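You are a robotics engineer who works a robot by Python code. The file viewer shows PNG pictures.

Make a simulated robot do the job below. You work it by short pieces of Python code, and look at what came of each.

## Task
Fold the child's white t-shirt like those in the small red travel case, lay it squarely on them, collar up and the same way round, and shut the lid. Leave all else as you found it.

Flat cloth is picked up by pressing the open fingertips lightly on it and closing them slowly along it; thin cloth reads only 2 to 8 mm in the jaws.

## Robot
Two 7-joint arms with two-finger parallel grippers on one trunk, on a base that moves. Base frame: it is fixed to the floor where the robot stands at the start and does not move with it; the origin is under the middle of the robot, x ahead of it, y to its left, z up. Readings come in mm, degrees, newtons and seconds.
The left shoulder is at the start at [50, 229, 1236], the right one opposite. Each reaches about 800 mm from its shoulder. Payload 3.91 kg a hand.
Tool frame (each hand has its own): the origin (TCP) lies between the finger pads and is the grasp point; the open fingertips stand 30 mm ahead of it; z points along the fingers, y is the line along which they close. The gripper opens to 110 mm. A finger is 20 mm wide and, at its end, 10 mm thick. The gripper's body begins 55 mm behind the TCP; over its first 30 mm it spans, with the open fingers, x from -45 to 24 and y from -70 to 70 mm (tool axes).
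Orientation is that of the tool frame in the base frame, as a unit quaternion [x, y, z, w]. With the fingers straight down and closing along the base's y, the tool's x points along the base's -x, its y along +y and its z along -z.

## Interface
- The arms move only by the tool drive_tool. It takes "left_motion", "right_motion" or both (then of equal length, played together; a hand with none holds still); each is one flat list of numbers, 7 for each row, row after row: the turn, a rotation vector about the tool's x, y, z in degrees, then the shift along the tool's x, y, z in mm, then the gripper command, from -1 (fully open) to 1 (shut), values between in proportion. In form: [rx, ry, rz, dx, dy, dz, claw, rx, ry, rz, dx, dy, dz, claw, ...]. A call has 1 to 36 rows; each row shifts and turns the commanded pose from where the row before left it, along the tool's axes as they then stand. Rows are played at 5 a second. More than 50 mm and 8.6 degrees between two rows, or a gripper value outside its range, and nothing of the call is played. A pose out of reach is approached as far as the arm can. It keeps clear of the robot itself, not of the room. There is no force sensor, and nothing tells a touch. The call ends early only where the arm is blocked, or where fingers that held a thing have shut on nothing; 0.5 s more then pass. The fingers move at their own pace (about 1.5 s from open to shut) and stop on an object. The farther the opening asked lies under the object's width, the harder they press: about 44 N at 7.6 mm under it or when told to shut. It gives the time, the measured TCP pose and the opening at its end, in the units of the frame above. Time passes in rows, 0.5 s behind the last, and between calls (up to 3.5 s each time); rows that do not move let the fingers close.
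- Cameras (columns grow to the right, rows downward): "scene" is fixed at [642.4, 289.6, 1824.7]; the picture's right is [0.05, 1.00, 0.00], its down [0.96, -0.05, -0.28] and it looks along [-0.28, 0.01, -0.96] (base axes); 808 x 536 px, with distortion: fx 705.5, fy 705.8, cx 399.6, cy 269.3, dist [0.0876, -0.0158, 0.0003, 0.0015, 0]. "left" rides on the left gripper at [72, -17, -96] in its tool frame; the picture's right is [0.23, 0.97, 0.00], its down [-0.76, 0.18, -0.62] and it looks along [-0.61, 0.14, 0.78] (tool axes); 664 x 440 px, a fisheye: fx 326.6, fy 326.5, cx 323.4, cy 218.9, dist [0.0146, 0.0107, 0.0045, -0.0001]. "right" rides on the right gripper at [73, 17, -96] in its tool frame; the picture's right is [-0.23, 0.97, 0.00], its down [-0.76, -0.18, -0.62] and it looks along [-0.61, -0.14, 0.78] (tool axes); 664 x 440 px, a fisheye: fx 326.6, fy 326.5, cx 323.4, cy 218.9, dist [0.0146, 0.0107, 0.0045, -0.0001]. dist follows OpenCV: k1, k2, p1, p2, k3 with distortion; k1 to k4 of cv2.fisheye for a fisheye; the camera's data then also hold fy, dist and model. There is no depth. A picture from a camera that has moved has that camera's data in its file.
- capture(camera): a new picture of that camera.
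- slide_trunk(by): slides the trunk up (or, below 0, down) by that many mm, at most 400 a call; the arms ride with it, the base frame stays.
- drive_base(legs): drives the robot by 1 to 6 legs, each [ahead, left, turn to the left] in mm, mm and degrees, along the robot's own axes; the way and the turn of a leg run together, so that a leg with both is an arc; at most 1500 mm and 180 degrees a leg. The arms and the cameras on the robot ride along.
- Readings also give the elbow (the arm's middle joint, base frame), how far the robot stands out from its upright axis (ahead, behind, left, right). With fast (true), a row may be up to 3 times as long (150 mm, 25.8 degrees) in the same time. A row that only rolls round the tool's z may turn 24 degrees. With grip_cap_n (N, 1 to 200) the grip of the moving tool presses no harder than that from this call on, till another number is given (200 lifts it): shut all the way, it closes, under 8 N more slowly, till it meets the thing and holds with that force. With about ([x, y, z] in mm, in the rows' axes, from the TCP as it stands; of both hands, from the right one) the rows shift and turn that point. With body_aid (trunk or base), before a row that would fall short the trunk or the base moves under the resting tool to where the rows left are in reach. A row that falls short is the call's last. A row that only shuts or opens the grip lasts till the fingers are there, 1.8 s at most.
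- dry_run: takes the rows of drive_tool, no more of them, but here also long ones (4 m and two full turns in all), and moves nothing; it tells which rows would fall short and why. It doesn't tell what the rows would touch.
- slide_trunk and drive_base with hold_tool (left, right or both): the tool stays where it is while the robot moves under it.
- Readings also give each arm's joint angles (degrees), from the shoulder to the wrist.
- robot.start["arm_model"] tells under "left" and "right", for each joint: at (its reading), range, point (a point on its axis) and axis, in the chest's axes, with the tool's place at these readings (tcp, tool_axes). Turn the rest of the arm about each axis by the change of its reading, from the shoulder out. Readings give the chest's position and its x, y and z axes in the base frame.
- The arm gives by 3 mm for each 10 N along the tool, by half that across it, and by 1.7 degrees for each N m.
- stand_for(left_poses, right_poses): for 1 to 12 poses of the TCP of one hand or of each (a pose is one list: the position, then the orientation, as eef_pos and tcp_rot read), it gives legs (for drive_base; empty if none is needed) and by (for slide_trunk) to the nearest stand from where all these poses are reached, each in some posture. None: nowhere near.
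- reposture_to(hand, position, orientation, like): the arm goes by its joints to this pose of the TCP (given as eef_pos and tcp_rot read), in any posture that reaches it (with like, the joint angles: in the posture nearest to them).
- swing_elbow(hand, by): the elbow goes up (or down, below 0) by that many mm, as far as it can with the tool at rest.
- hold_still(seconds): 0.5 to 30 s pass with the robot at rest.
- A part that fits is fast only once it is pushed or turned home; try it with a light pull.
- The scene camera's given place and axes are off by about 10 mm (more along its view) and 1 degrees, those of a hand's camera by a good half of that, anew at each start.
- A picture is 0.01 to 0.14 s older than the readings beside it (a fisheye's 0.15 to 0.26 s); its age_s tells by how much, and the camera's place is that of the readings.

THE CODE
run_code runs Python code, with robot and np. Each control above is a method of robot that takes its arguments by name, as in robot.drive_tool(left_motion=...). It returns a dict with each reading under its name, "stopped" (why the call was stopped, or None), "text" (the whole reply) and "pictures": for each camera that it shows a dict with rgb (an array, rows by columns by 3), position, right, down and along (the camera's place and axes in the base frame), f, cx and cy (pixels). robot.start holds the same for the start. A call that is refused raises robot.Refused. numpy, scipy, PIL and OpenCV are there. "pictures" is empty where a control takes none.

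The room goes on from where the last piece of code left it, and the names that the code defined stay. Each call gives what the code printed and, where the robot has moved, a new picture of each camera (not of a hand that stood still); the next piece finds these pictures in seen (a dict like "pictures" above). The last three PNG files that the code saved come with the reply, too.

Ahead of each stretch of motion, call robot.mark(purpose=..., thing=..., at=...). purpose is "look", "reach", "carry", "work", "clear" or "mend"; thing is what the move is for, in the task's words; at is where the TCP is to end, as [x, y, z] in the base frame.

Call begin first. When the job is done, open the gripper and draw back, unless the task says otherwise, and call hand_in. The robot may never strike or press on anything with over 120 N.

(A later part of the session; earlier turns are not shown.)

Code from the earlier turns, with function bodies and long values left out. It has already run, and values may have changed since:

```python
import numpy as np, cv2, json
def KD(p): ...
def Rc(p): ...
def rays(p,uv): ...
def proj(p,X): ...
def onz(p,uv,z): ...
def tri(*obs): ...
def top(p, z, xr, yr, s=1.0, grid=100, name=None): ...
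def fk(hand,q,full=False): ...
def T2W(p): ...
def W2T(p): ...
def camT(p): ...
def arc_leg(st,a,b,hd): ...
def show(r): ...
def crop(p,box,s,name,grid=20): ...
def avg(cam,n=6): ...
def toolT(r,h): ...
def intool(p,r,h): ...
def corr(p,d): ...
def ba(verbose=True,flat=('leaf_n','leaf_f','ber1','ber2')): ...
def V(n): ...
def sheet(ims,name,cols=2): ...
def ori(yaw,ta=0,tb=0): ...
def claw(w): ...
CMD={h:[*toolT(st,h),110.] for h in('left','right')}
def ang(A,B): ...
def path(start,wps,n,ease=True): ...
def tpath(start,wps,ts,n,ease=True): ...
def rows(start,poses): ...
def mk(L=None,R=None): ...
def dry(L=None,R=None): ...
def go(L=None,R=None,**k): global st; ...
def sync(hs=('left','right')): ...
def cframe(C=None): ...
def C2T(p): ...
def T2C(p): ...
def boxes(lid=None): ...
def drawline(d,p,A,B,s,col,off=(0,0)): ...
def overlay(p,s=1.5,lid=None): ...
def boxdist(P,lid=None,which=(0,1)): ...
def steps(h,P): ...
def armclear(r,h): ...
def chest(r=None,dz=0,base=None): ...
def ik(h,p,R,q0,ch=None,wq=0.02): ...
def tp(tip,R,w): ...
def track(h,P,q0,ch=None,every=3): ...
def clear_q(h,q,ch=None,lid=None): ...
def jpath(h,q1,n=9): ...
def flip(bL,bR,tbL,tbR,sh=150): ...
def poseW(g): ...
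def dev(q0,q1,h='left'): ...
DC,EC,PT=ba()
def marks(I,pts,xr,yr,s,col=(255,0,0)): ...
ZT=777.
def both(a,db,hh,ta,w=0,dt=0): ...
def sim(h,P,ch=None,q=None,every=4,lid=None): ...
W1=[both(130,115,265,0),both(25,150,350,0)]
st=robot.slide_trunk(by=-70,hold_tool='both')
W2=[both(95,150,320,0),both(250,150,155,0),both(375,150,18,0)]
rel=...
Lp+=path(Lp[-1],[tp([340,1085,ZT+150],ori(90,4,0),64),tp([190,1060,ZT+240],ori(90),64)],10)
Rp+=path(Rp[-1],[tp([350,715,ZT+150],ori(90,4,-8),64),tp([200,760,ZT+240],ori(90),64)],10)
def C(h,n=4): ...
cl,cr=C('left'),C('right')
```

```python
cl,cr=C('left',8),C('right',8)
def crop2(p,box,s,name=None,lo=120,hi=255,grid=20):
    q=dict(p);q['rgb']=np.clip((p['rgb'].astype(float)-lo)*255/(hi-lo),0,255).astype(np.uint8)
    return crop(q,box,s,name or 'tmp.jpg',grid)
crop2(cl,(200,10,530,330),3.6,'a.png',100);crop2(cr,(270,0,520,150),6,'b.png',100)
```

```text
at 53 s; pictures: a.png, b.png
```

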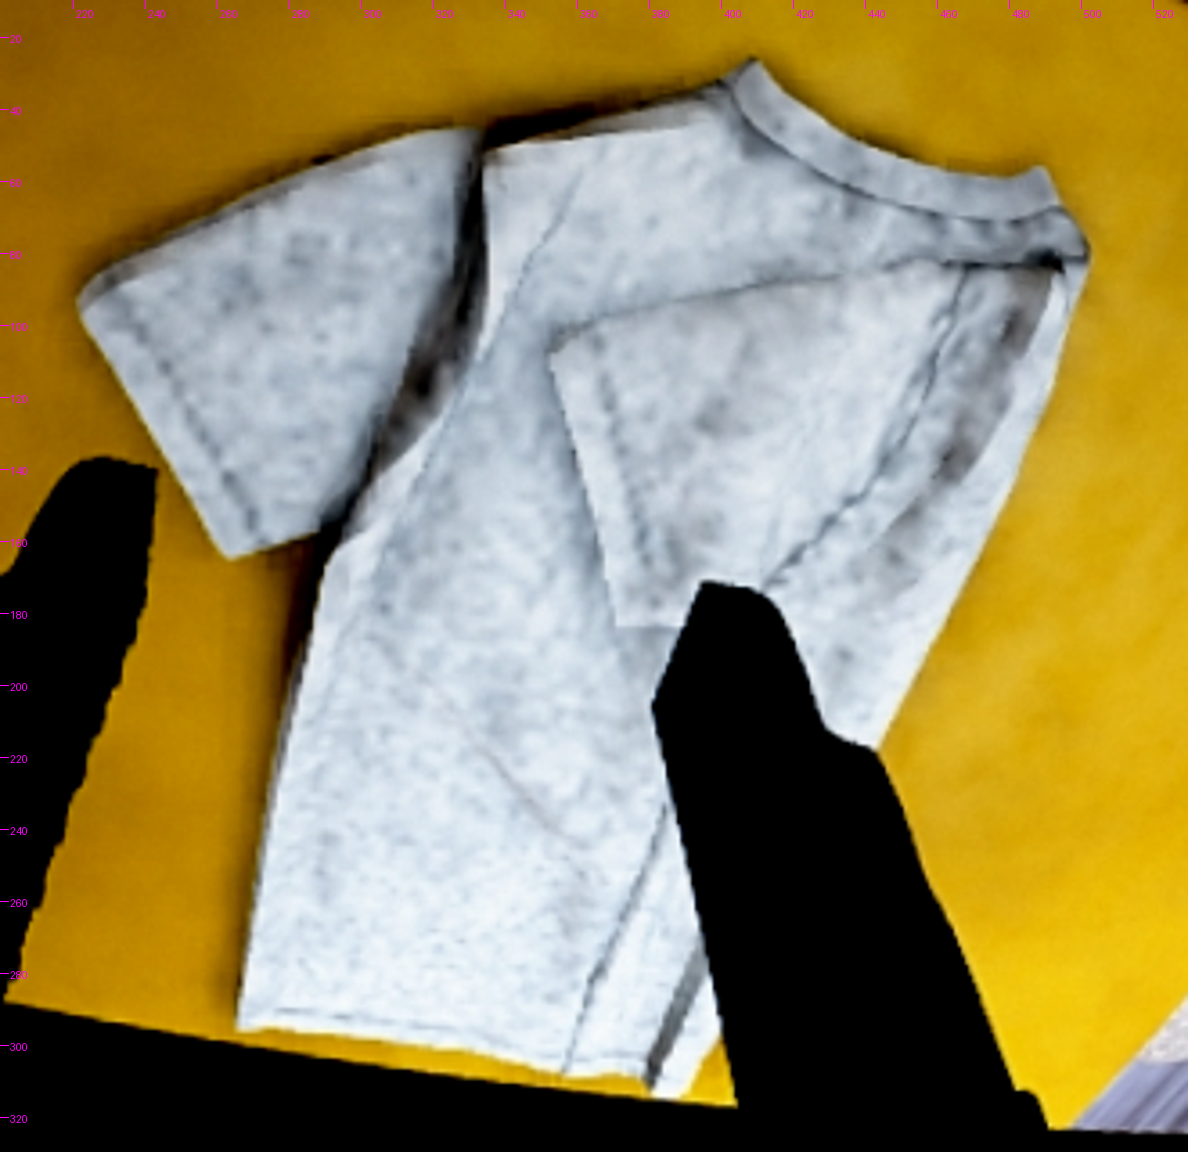

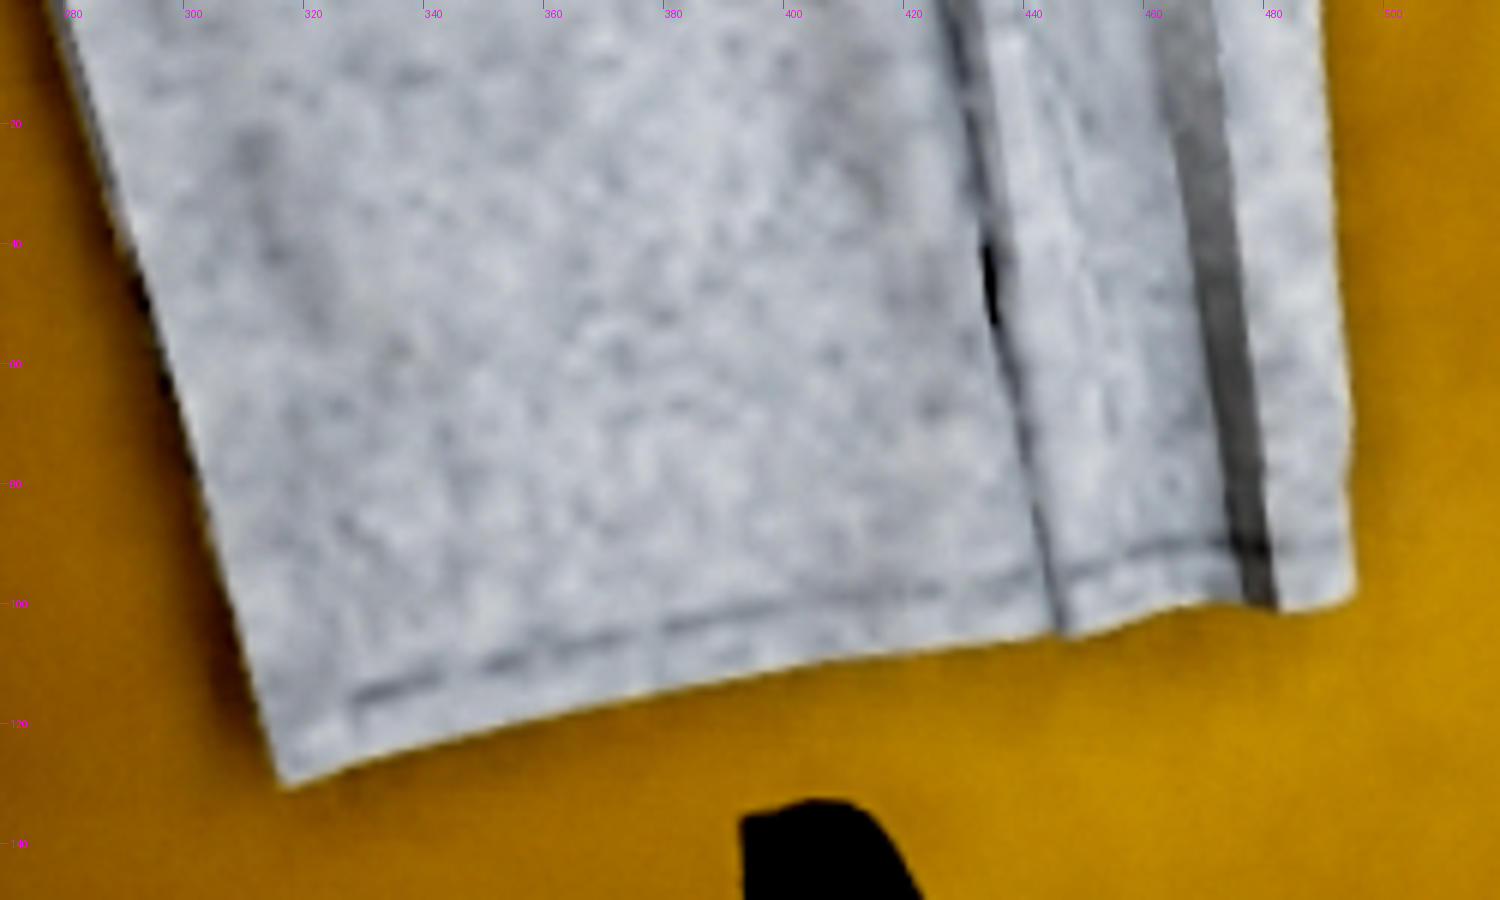

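```python
for n,a,b in[('near',(265.5,295.2),(316.5,130.3)),('flap',(357,307.6),(447,105.3)),('band0',(379,310.5),(477,100.5)),('band1',(382,313.6),(482.3,101)),('far',(389.5,313),(495,99))]:
    print(n,tri((cl,a),(cr,b)))
print(onz(cl,[(409,25.5),(490,56),(502,79),(334,50),(221,93),(264,164),(352,103),(371,183),(297,155)],786).round())
crop2(avg('scene'),(750,290,808,410),8,'a.png',60)
```

```text
near (array([175.3, 683.3, 793.5]), [3.2, 3.2])
flap (array([335.4, 684. , 792.3]), [4.6, 4.6])
band0 (array([375.3, 685.5, 794. ]), [5.7, 5.7])
band1 (array([379.3, 687.1, 801.4]), [5.9, 5.9])
far (array([396.6, 685.9, 797.6]), [4.3, 4.3])
[[ 269. 1127.  786.]
 [ 369. 1127.  786.]
 [ 396. 1107.  786.]
 [ 200. 1080.  786.]
 [  88. 1010.  786.]
 [ 149.  928.  786.]
 [ 234. 1027.  786.]
 [ 285.  930.  786.]
 [ 186.  949.  786.]]
at 53 s; pictures: a.png
```

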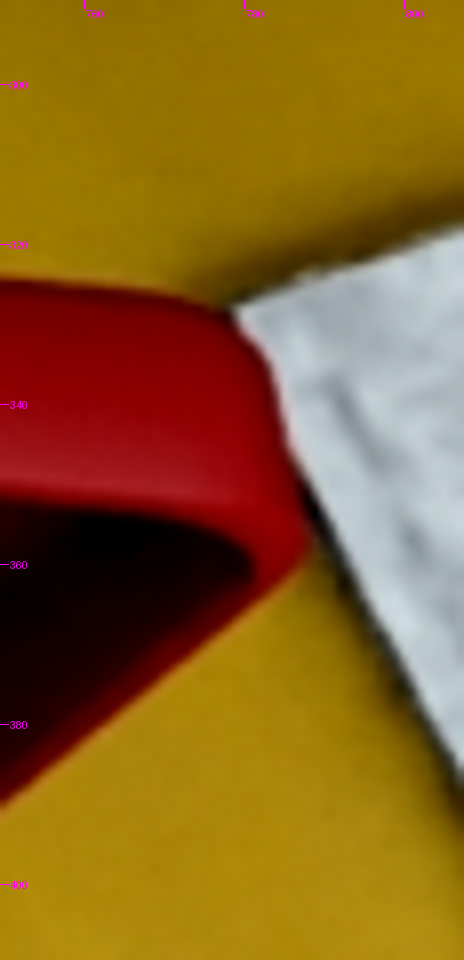

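```python
Lp=path(CMD['left'],[tp([95,1010,ZT+75],ori(90,8,0),46)],10)
Rp=path(CMD['right'],[tp([150,697,ZT+70],ori(90,22,0),46)],10)
print(steps('left',Lp),steps('right',Rp));dry(Lp,Rp)
robot.mark(purpose='reach',thing="child's white t-shirt",at=T2W([107,1010,807]).round().tolist())
go(Lp,Rp)
cl2,cr2=C('left',6),C('right',6)
crop2(cl2,(200,0,664,330),3,'a.png',60);crop2(cr2,(200,0,664,260),3,'b.png',60)
```

```text
(np.float64(1.2), np.float64(31.1)) (np.float64(3.4), np.float64(30.2))
every row is in reach
left err [-0.9  0.7 -1.1] 0.2
right err [-0.8 -0.5 -0.3] 0.3
stopped: None t 55.7
left T [  89.9 1010.7  880.6] x [0. 1. 0.] z [ 0.14  0.   -0.99] grip 45.1 q [80.5, 24.6, -102.7, 127.2, 65.2, -84.3, 15.6] elb [ 122. 1302. 1115.]
right T [138.  696.5 874.5] x [-0.  1.  0.] z [ 0.37  0.   -0.93] grip 46.8 q [89.2, 72.5, -118.0, 136.4, -134.1, 63.7, -14.0] elb [ -57.  443. 1157.]
base T [-216.  962.    0.] -0.3 chest z 1167.5 [-386.0, 117.0]
at 56 s; pictures: scene, right, left, a.png, b.png
```

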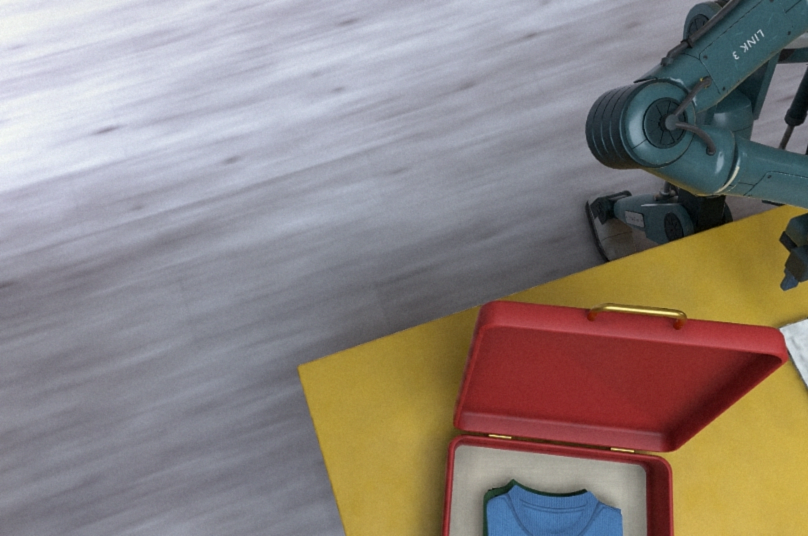

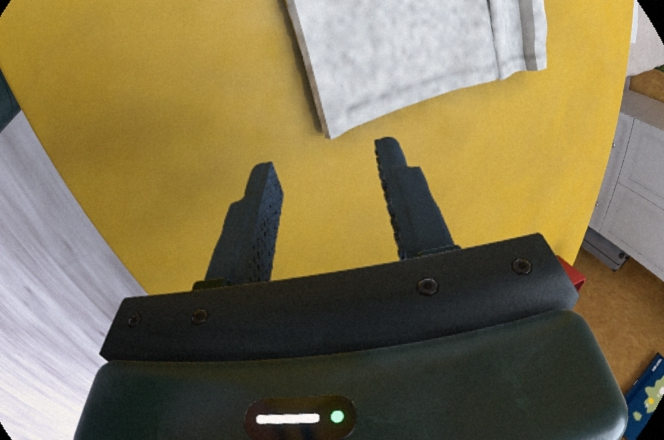

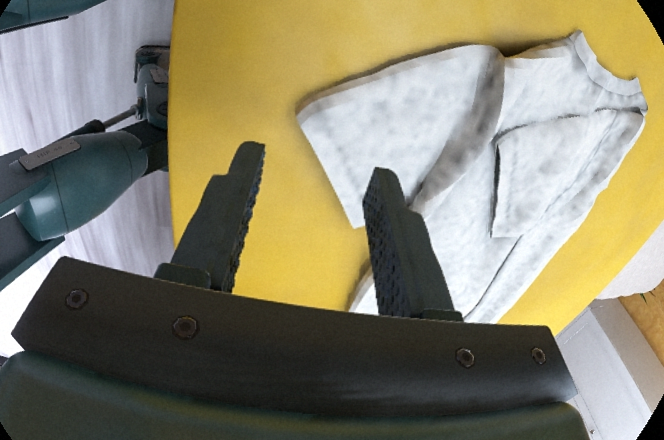

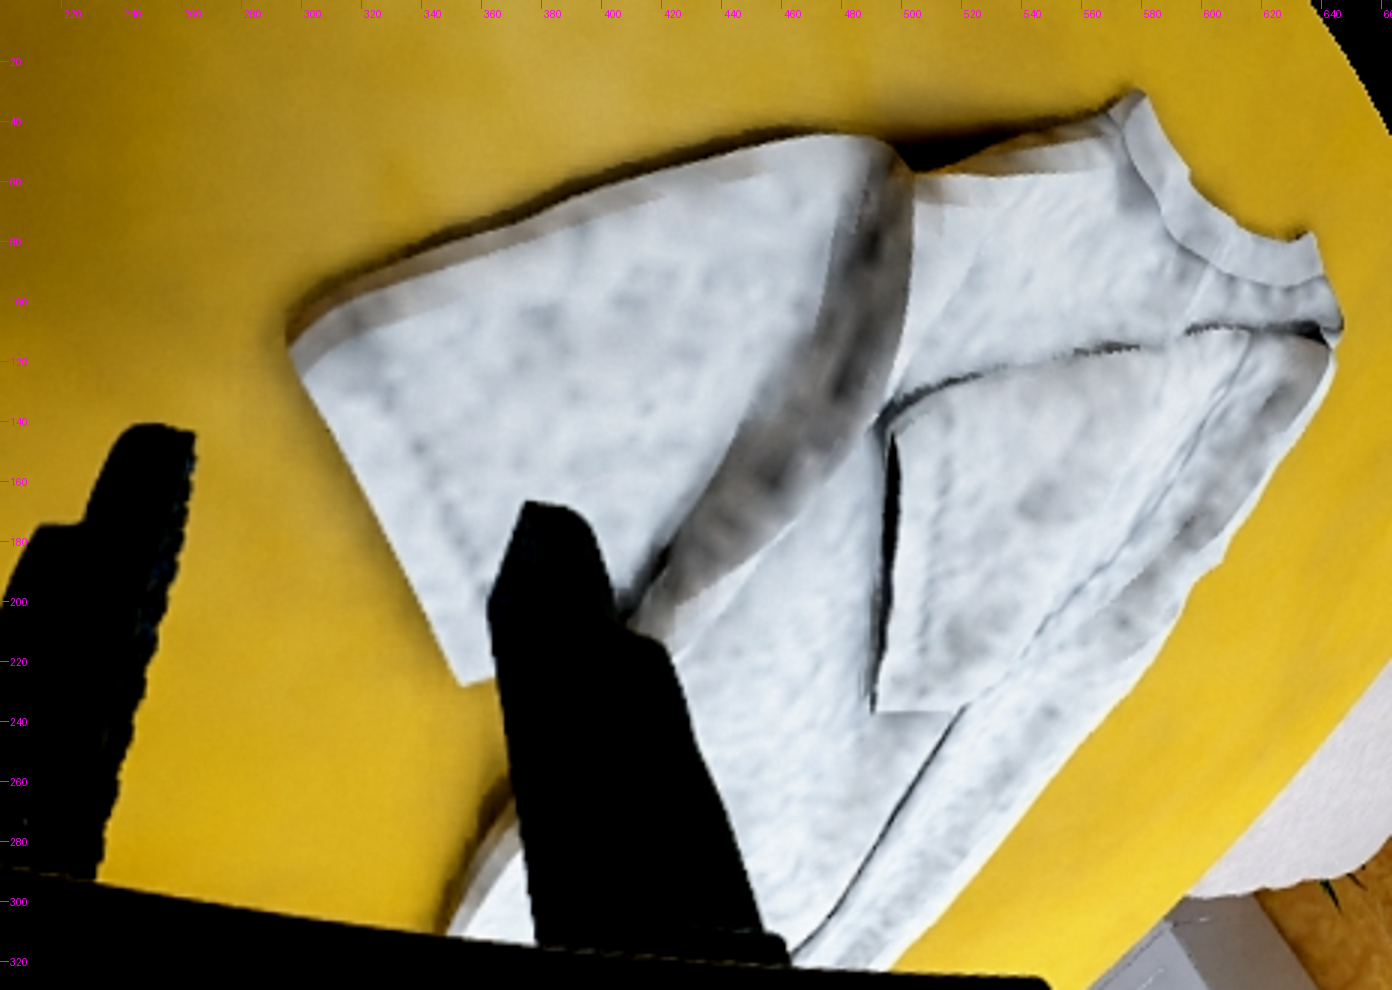

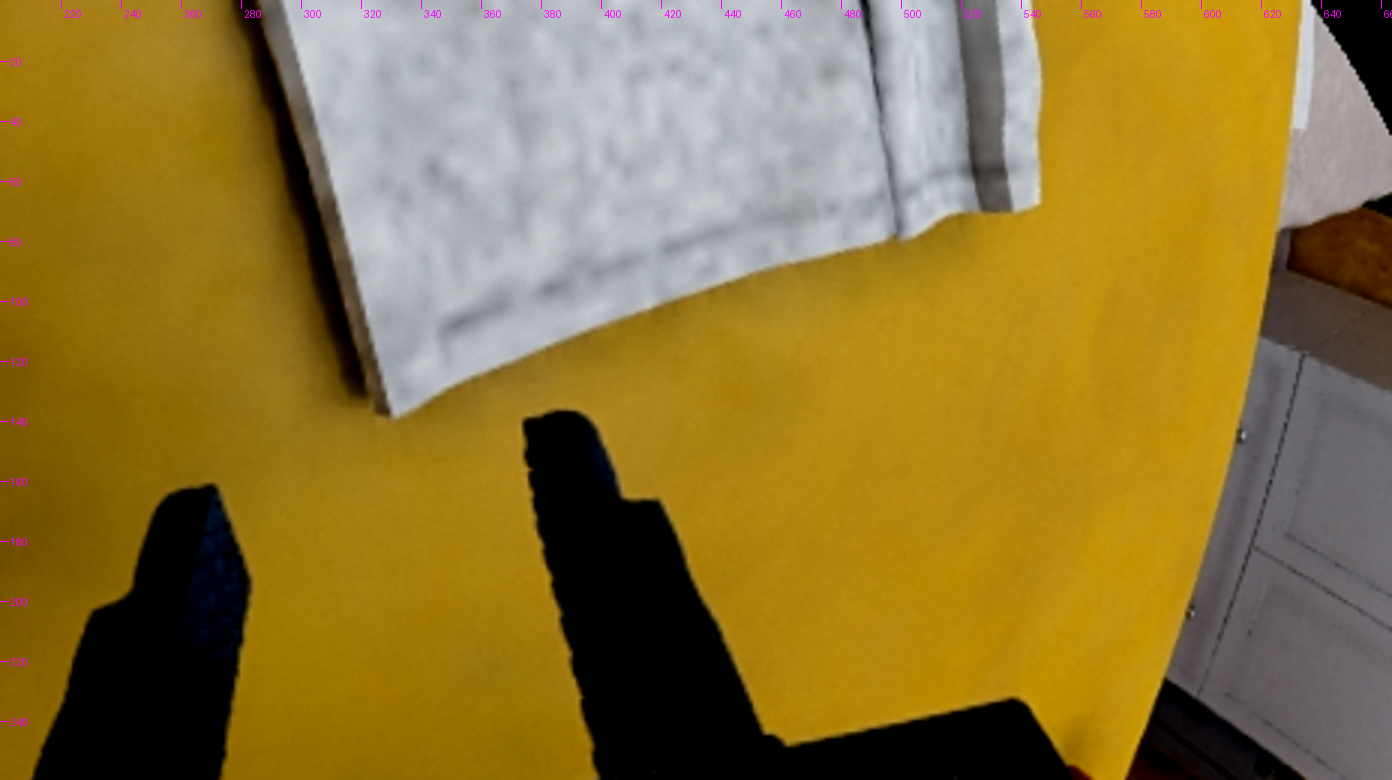

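```python
for n,a,b in[('tip',(221,93),(295.5,115)),('low',(264,164),(354,228)),('coln',(409,25.5),(579,29.5)),('colf',(490,56),(637,77)),('ridge',(334,51),(503.5,57)),('slv2tip',(352,105),(496,142)),('slv2low',(371,183),(491,237))]:
    print(n,tri((cl,a),(cl2,b)))
for n,a,b in[('near',(316.5,130.3),(330.5,138.5)),('flap',(447,105.3),(500,79)),('band1',(482.3,101),(536.5,69.5)),('far',(495,99),(546,67))]:
    print(n,tri((cr,a),(cr2,b)))
print(onz(cr2,[(321,132),(300,50)],777).round())
```

```text
tip (array([  88.5, 1011.2,  788.2]), [0.6, 0.6])
low (array([148.9, 928.6, 786.3]), [0.1, 0.1])
coln (array([ 270. , 1126.3,  782.4]), [0.4, 0.4])
colf (array([ 372.5, 1126. ,  780.7]), [0.7, 0.7])
ridge (array([ 199.7, 1080.8,  798.9]), [0.0, 0.0])
slv2tip (array([ 234.2, 1023.2,  786.8]), [1.3, 1.3])
slv2low (array([284.3, 933. , 789.4]), [0.6, 0.6])
near (array([171.8, 681.6, 790.3]), [0.4, 0.4])
flap (array([331.6, 682.9, 789.2]), [0.5, 0.5])
band1 (array([374.8, 685.8, 797. ]), [0.6, 0.6])
far (array([392.9, 685.3, 795.4]), [0.3, 0.3])
[[170. 683. 777.]
 [171. 741. 777.]]
at 56 s; pictures: none, as the robot has not moved
```

```python
RL=ori(90);pL=[108,1009]
Lp=path(CMD['left'],[tp([*pL,800],RL,42),tp([*pL,777.3],RL,42)],7)
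# close in a few steps with a hair of motion so that the rows keep their pace
Lp+=[tp([pL[0]-0.3*i,pL[1],777.3],RL,w) for i,w in enumerate([37,32,27,22,17,12,0],1)]+[tp([pL[0]-2.1,pL[1],777.3],RL,0)]*2
robot.mark(purpose='reach',thing="child's white t-shirt",at=T2W(Lp[-1][0]).round().tolist())
go(Lp)
cl=C('left');crop2(cl,(200,0,664,330),3,'a.png',60)
```

```text
left err [0.6 0.  2.9] 0.8
stopped: None t 65.2
left T [ 106.5 1009.   810.2] x [-0.  1. -0.] z [ 0.01 -0.   -1.  ] grip 3.6 q [73.0, 24.1, -105.6, 114.2, 65.2, -76.6, 5.5] elb [ 113. 1299. 1077.]
right T [138.  696.5 874.8] x [-0.01  1.    0.  ] z [ 0.37  0.   -0.93] grip 46.8 q [89.3, 72.5, -118.0, 136.4, -134.1, 63.8, -14.0] elb [ -57.  444. 1157.]
base T [-216.  962.    0.] -0.3 chest z 1167.6 [-386.0, 117.0]
at 65 s; pictures: scene, left, a.png
```

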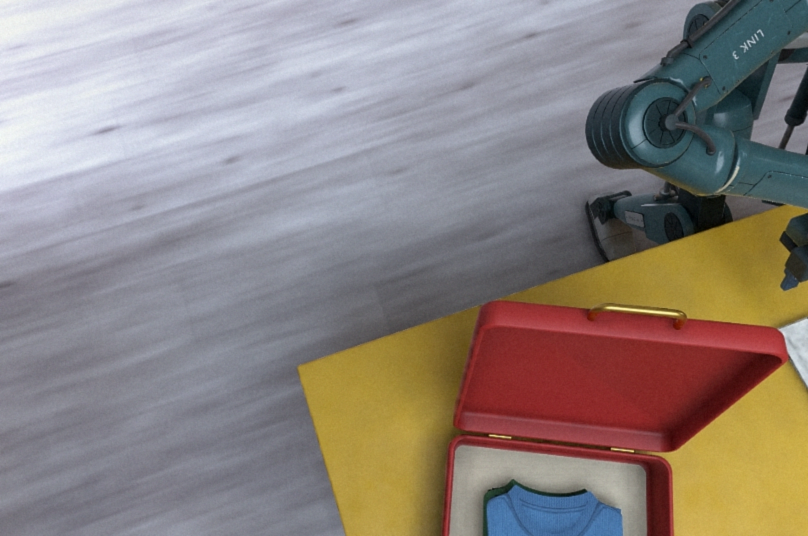

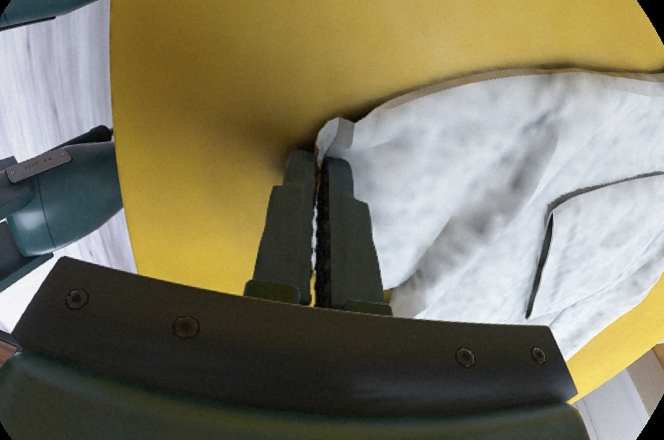

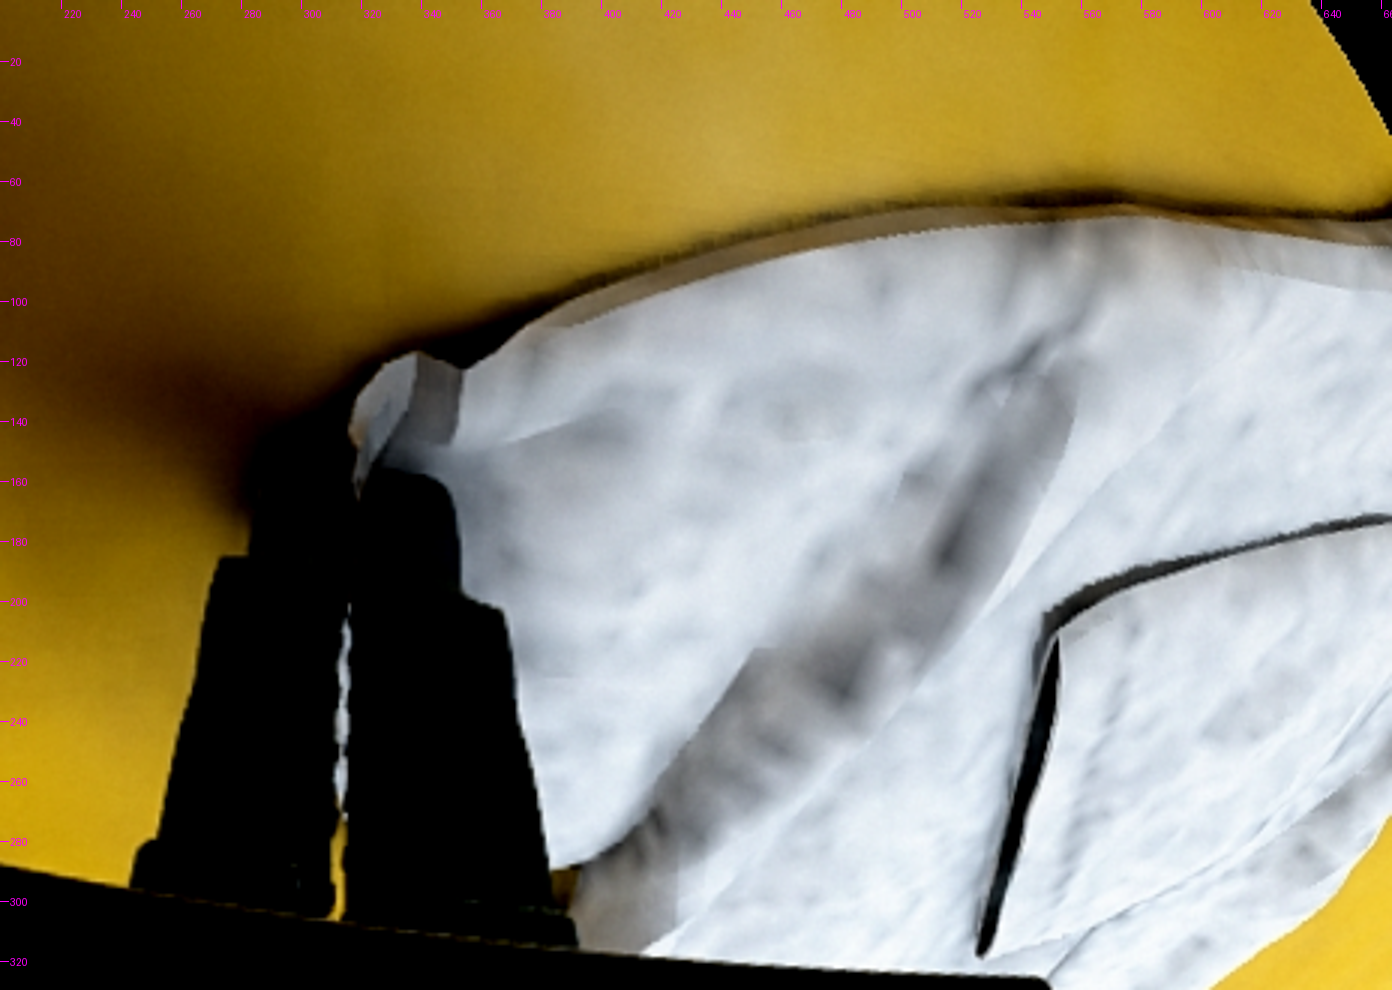

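```python
RR=ori(90);pR=[181,696]
Rp=path(CMD['right'],[tp([179,696,806],ori(90,3,0),34),tp([*pR,775],RR,34)],8)
Lp=path(CMD['left'],[tp([101,1008,792],RL,0),tp([93,1006,800],RL,0)],8)
for w in(28,22,16,0,0):Rp.append(tp([*pR,775],RR,w));Lp.append(Lp[-1])
print(steps('left',Lp),steps('right',Rp))
robot.mark(purpose='reach',thing="child's white t-shirt",at=T2W(Rp[-1][0]).round().tolist())
go(Lp,Rp)
```

```text
(np.float64(0.0), np.float64(5.1)) (np.float64(5.2), np.float64(15.5))
left err [-0.9  1.1 -1.2] 0.3
right err [1.1 0.3 3.2] 0.6
stopped: None t 69.3
left T [  92.1 1007.1  828.8] x [-0.  1. -0.] z [ 0.01 -0.   -1.  ] grip 3.4 q [74.2, 24.0, -104.3, 117.9, 66.9, -79.2, 8.3] elb [ 115. 1300. 1083.]
right T [182.1 696.3 808.2] x [-0.01  1.    0.  ] z [ 0.01  0.   -1.  ] grip 2.4 q [86.3, 55.7, -118.1, 108.8, -103.4, 61.0, -33.6] elb [  22.  487. 1145.]
base T [-216.  962.    0.] -0.3 chest z 1167.0 [-386.0, 117.0]
at 69 s; pictures: scene, right, left
```

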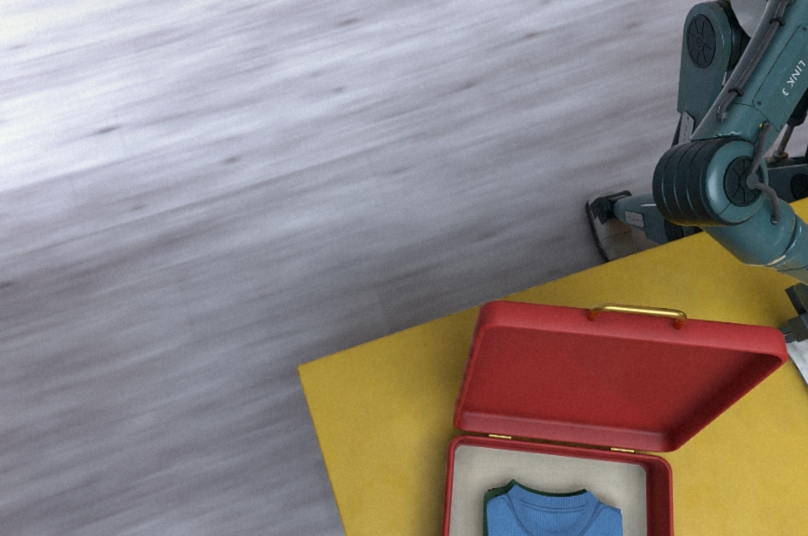

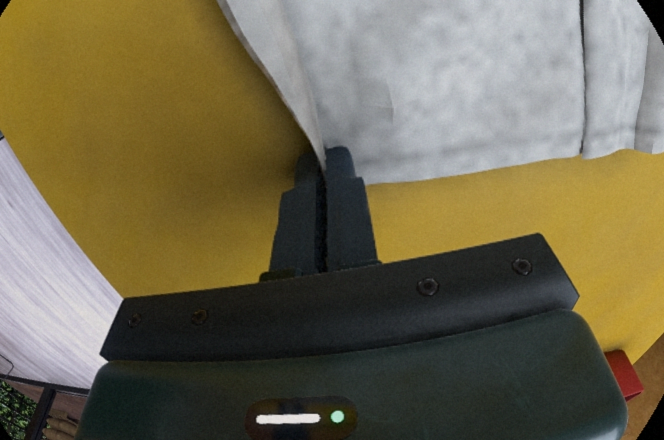

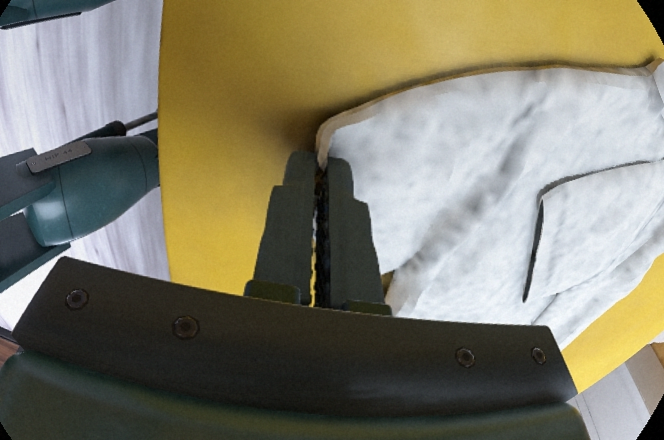

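```python
cl,cr=C('left'),C('right')
sheet([top(cl,786,(50,450),(850,1180),2.2,50),top(cr,786,(50,450),(600,930),2.2,50)],'a.png')
crop2(cr,(180,0,500,230),4,'b.png',60)
```

```text
at 69 s; pictures: a.png, b.png
```

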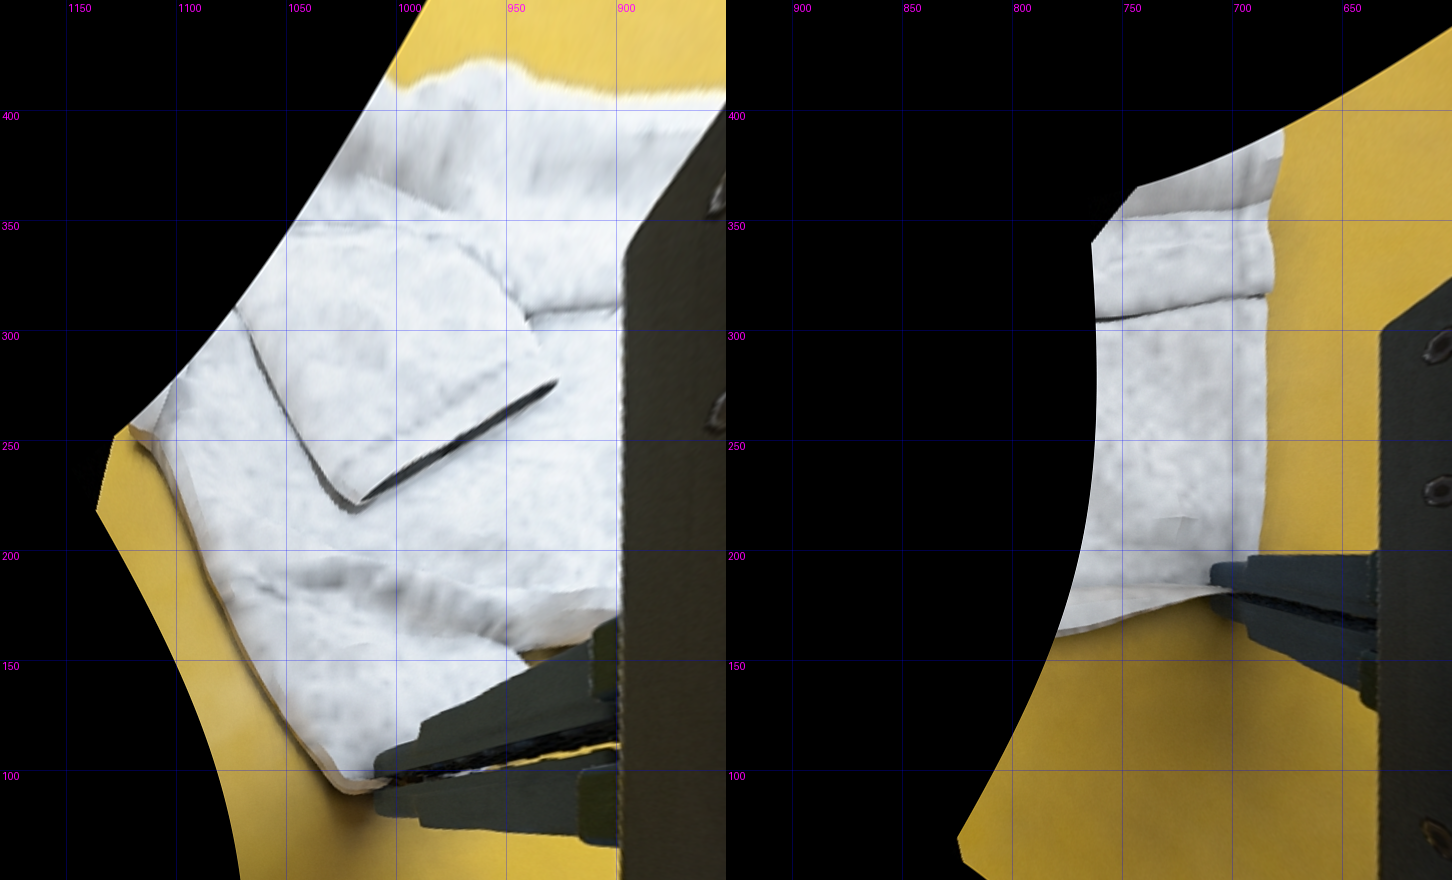

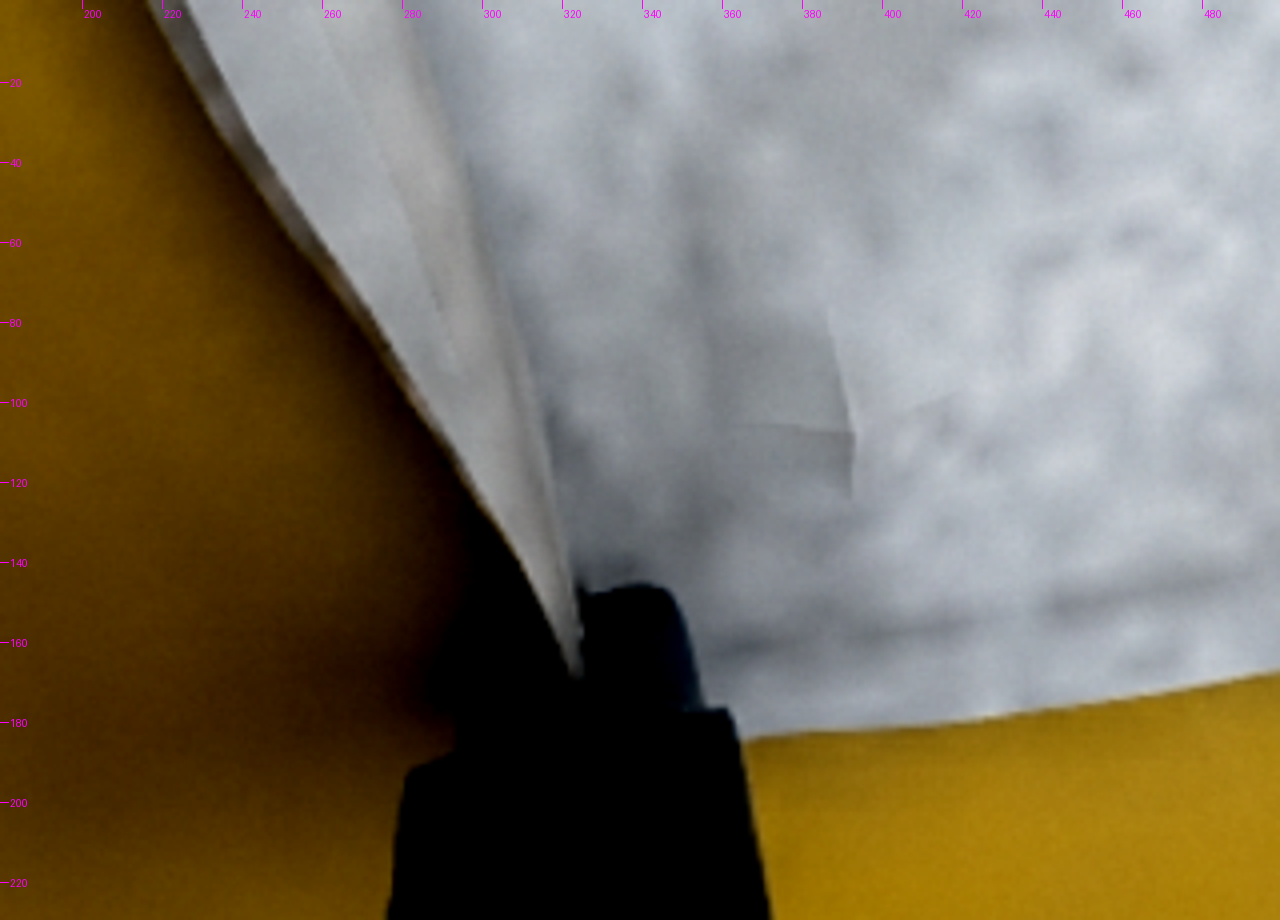

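```python
def arcp(a0,a1,b0,b1,h0,hm,h1,t0,t1,n,R=lambda t:ori(90,t,0),w=0):
    out=[]
    for i in range(1,n+1):
        u=i/n;u=u-0.5*np.sin(2*np.pi*u)/(2*np.pi);s=(1-np.cos(np.pi*u))/2
        out.append(tp([a0+(a1-a0)*s,b0+(b1-b0)*s,ZT+h0+(h1-h0)*s+hm*np.sin(np.pi*u)],R(t0+(t1-t0)*u),w))
    return out
Lp=arcp(93,300,1006,1006,23,68,32,0,-12,18)
Rp=arcp(181,232,696,695,2,26,34,0,-28,18)
print(steps('left',Lp),steps('right',Rp));dry(Lp,Rp)
robot.mark(purpose='work',thing="child's white t-shirt",at=T2W(Lp[-1][0]).round().tolist())
go(Lp,Rp)
cl,cr=C('left'),C('right')
sheet([top(cl,790,(100,450),(850,1180),2.2,50),top(cr,790,(100,450),(600,930),2.2,50)],'a.png')
```

```text
(np.float64(1.0), np.float64(27.3)) (np.float64(2.3), np.float64(9.2))
every row is in reach
left err [-0.8 -0.1 -0.8] 0.5
right err [-1.  -0.  -0.1] 0.3
stopped: None t 73.4
left T [ 305.5 1005.9  837.5] x [0. 1. 0.] z [-0.2   0.01 -0.98] grip 3.4 q [76.7, 7.5, -94.8, 54.9, 91.4, -85.1, -42.6] elb [ 137. 1212. 1093.]
right T [245.1 695.  837.4] x [-0.  1.  0.] z [-0.47 -0.   -0.88] grip 2.2 q [84.1, 35.9, -111.6, 68.7, -70.8, 89.0, -61.1] elb [  93.  566. 1131.]
base T [-216.  962.    0.] -0.3 chest z 1165.7 [-386.0, 117.0]
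at 73 s; pictures: scene, right, left, a.png
```

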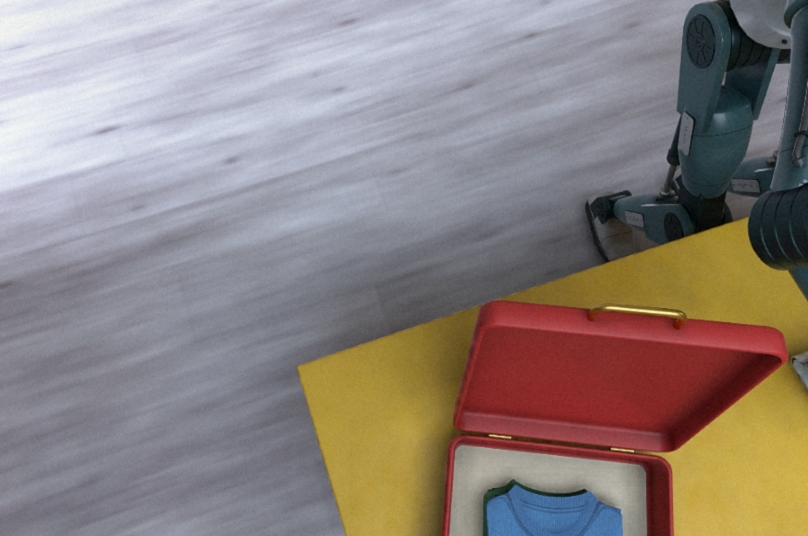

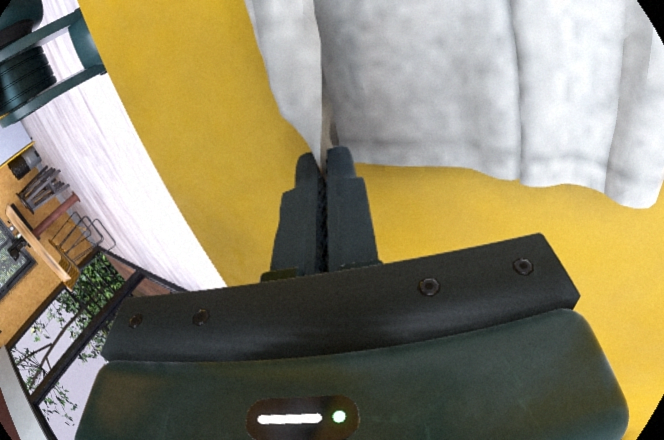

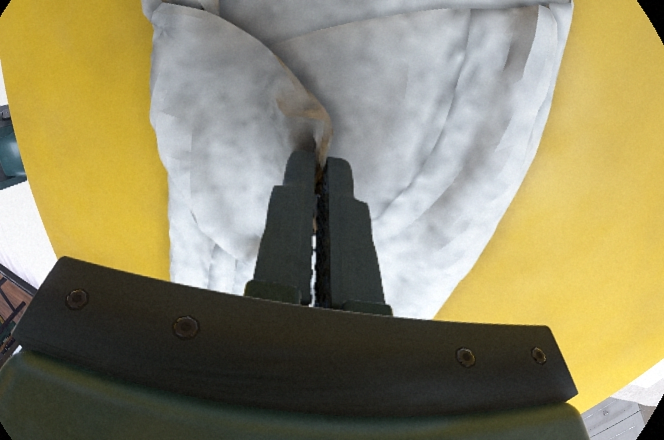

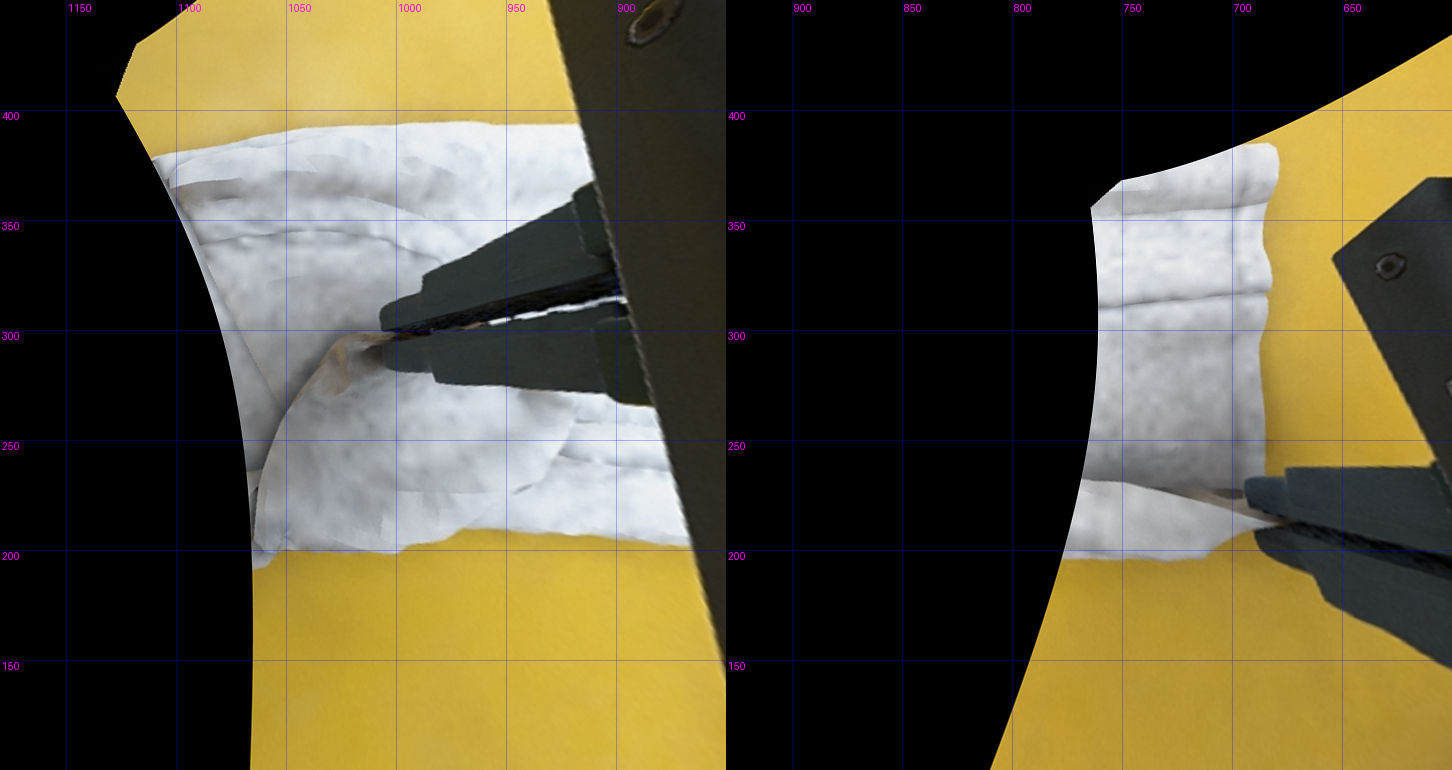

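```python
Lk=[(303,28,-13,0),(305,24,-14,0),(308,24,-13,16),(316,25,-10,28),(328,27,-7,34),(338,32,-4,36),(342,50,-2,36)]
Rk=[(238,29,-33,0),(244,24,-38,0),(246,24,-38,14),(254,27,-36,20),(266,31,-32,24),(278,38,-27,28),(286,56,-21,32)]
Lp=[tp([a,1006,ZT+h],ori(90,t,0),w) for a,h,t,w in Lk];Rp=[tp([a,695,ZT+h],ori(90,t,0),w) for a,h,t,w in Rk]
Lp+=path(Lp[-1],[tp([310,1040,ZT+200],ori(90),50)],8)
Rp+=path(Rp[-1],[tp([270,725,ZT+170],ori(90,0,0),50)],8)
print(steps('left',Lp),steps('right',Rp));dry(Lp,Rp)
robot.mark(purpose='clear',thing="child's white t-shirt",at=T2W(Lp[-1][0]).round().tolist())
go(Lp,Rp)
cl,cr=C('left'),C('right')
sheet([top(cl,792,(150,450),(640,1180),2.6,50),top(cr,792,(150,450),(640,1180),2.6,50)],'a.png',1)
```

```text
(np.float64(3.0), np.float64(30.3)) (np.float64(6.0), np.float64(23.6))
every row is in reach
left err [-1.2 -0.5 -0.5] 0.3
right err [-0.6  0.6 -0.8] 0.2
stopped: None t 76.8
left T [ 308.8 1039.5 1006.5] x [0. 1. 0.] z [ 0.  0. -1.] grip 48.7 q [94.1, 20.9, -90.6, 78.5, 93.4, -91.7, -32.4] elb [ 132. 1283. 1187.]
right T [269.4 725.6 976.2] x [ 0.  1. -0.] z [ 0. -0. -1.] grip 48.9 q [104.7, 46.4, -110.1, 96.8, -81.1, 79.7, -42.4] elb [  55.  521. 1217.]
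base T [-216.  962.    0.] -0.3 chest z 1166.1 [-386.0, 117.0]
at 77 s; pictures: scene, right, left, a.png
```

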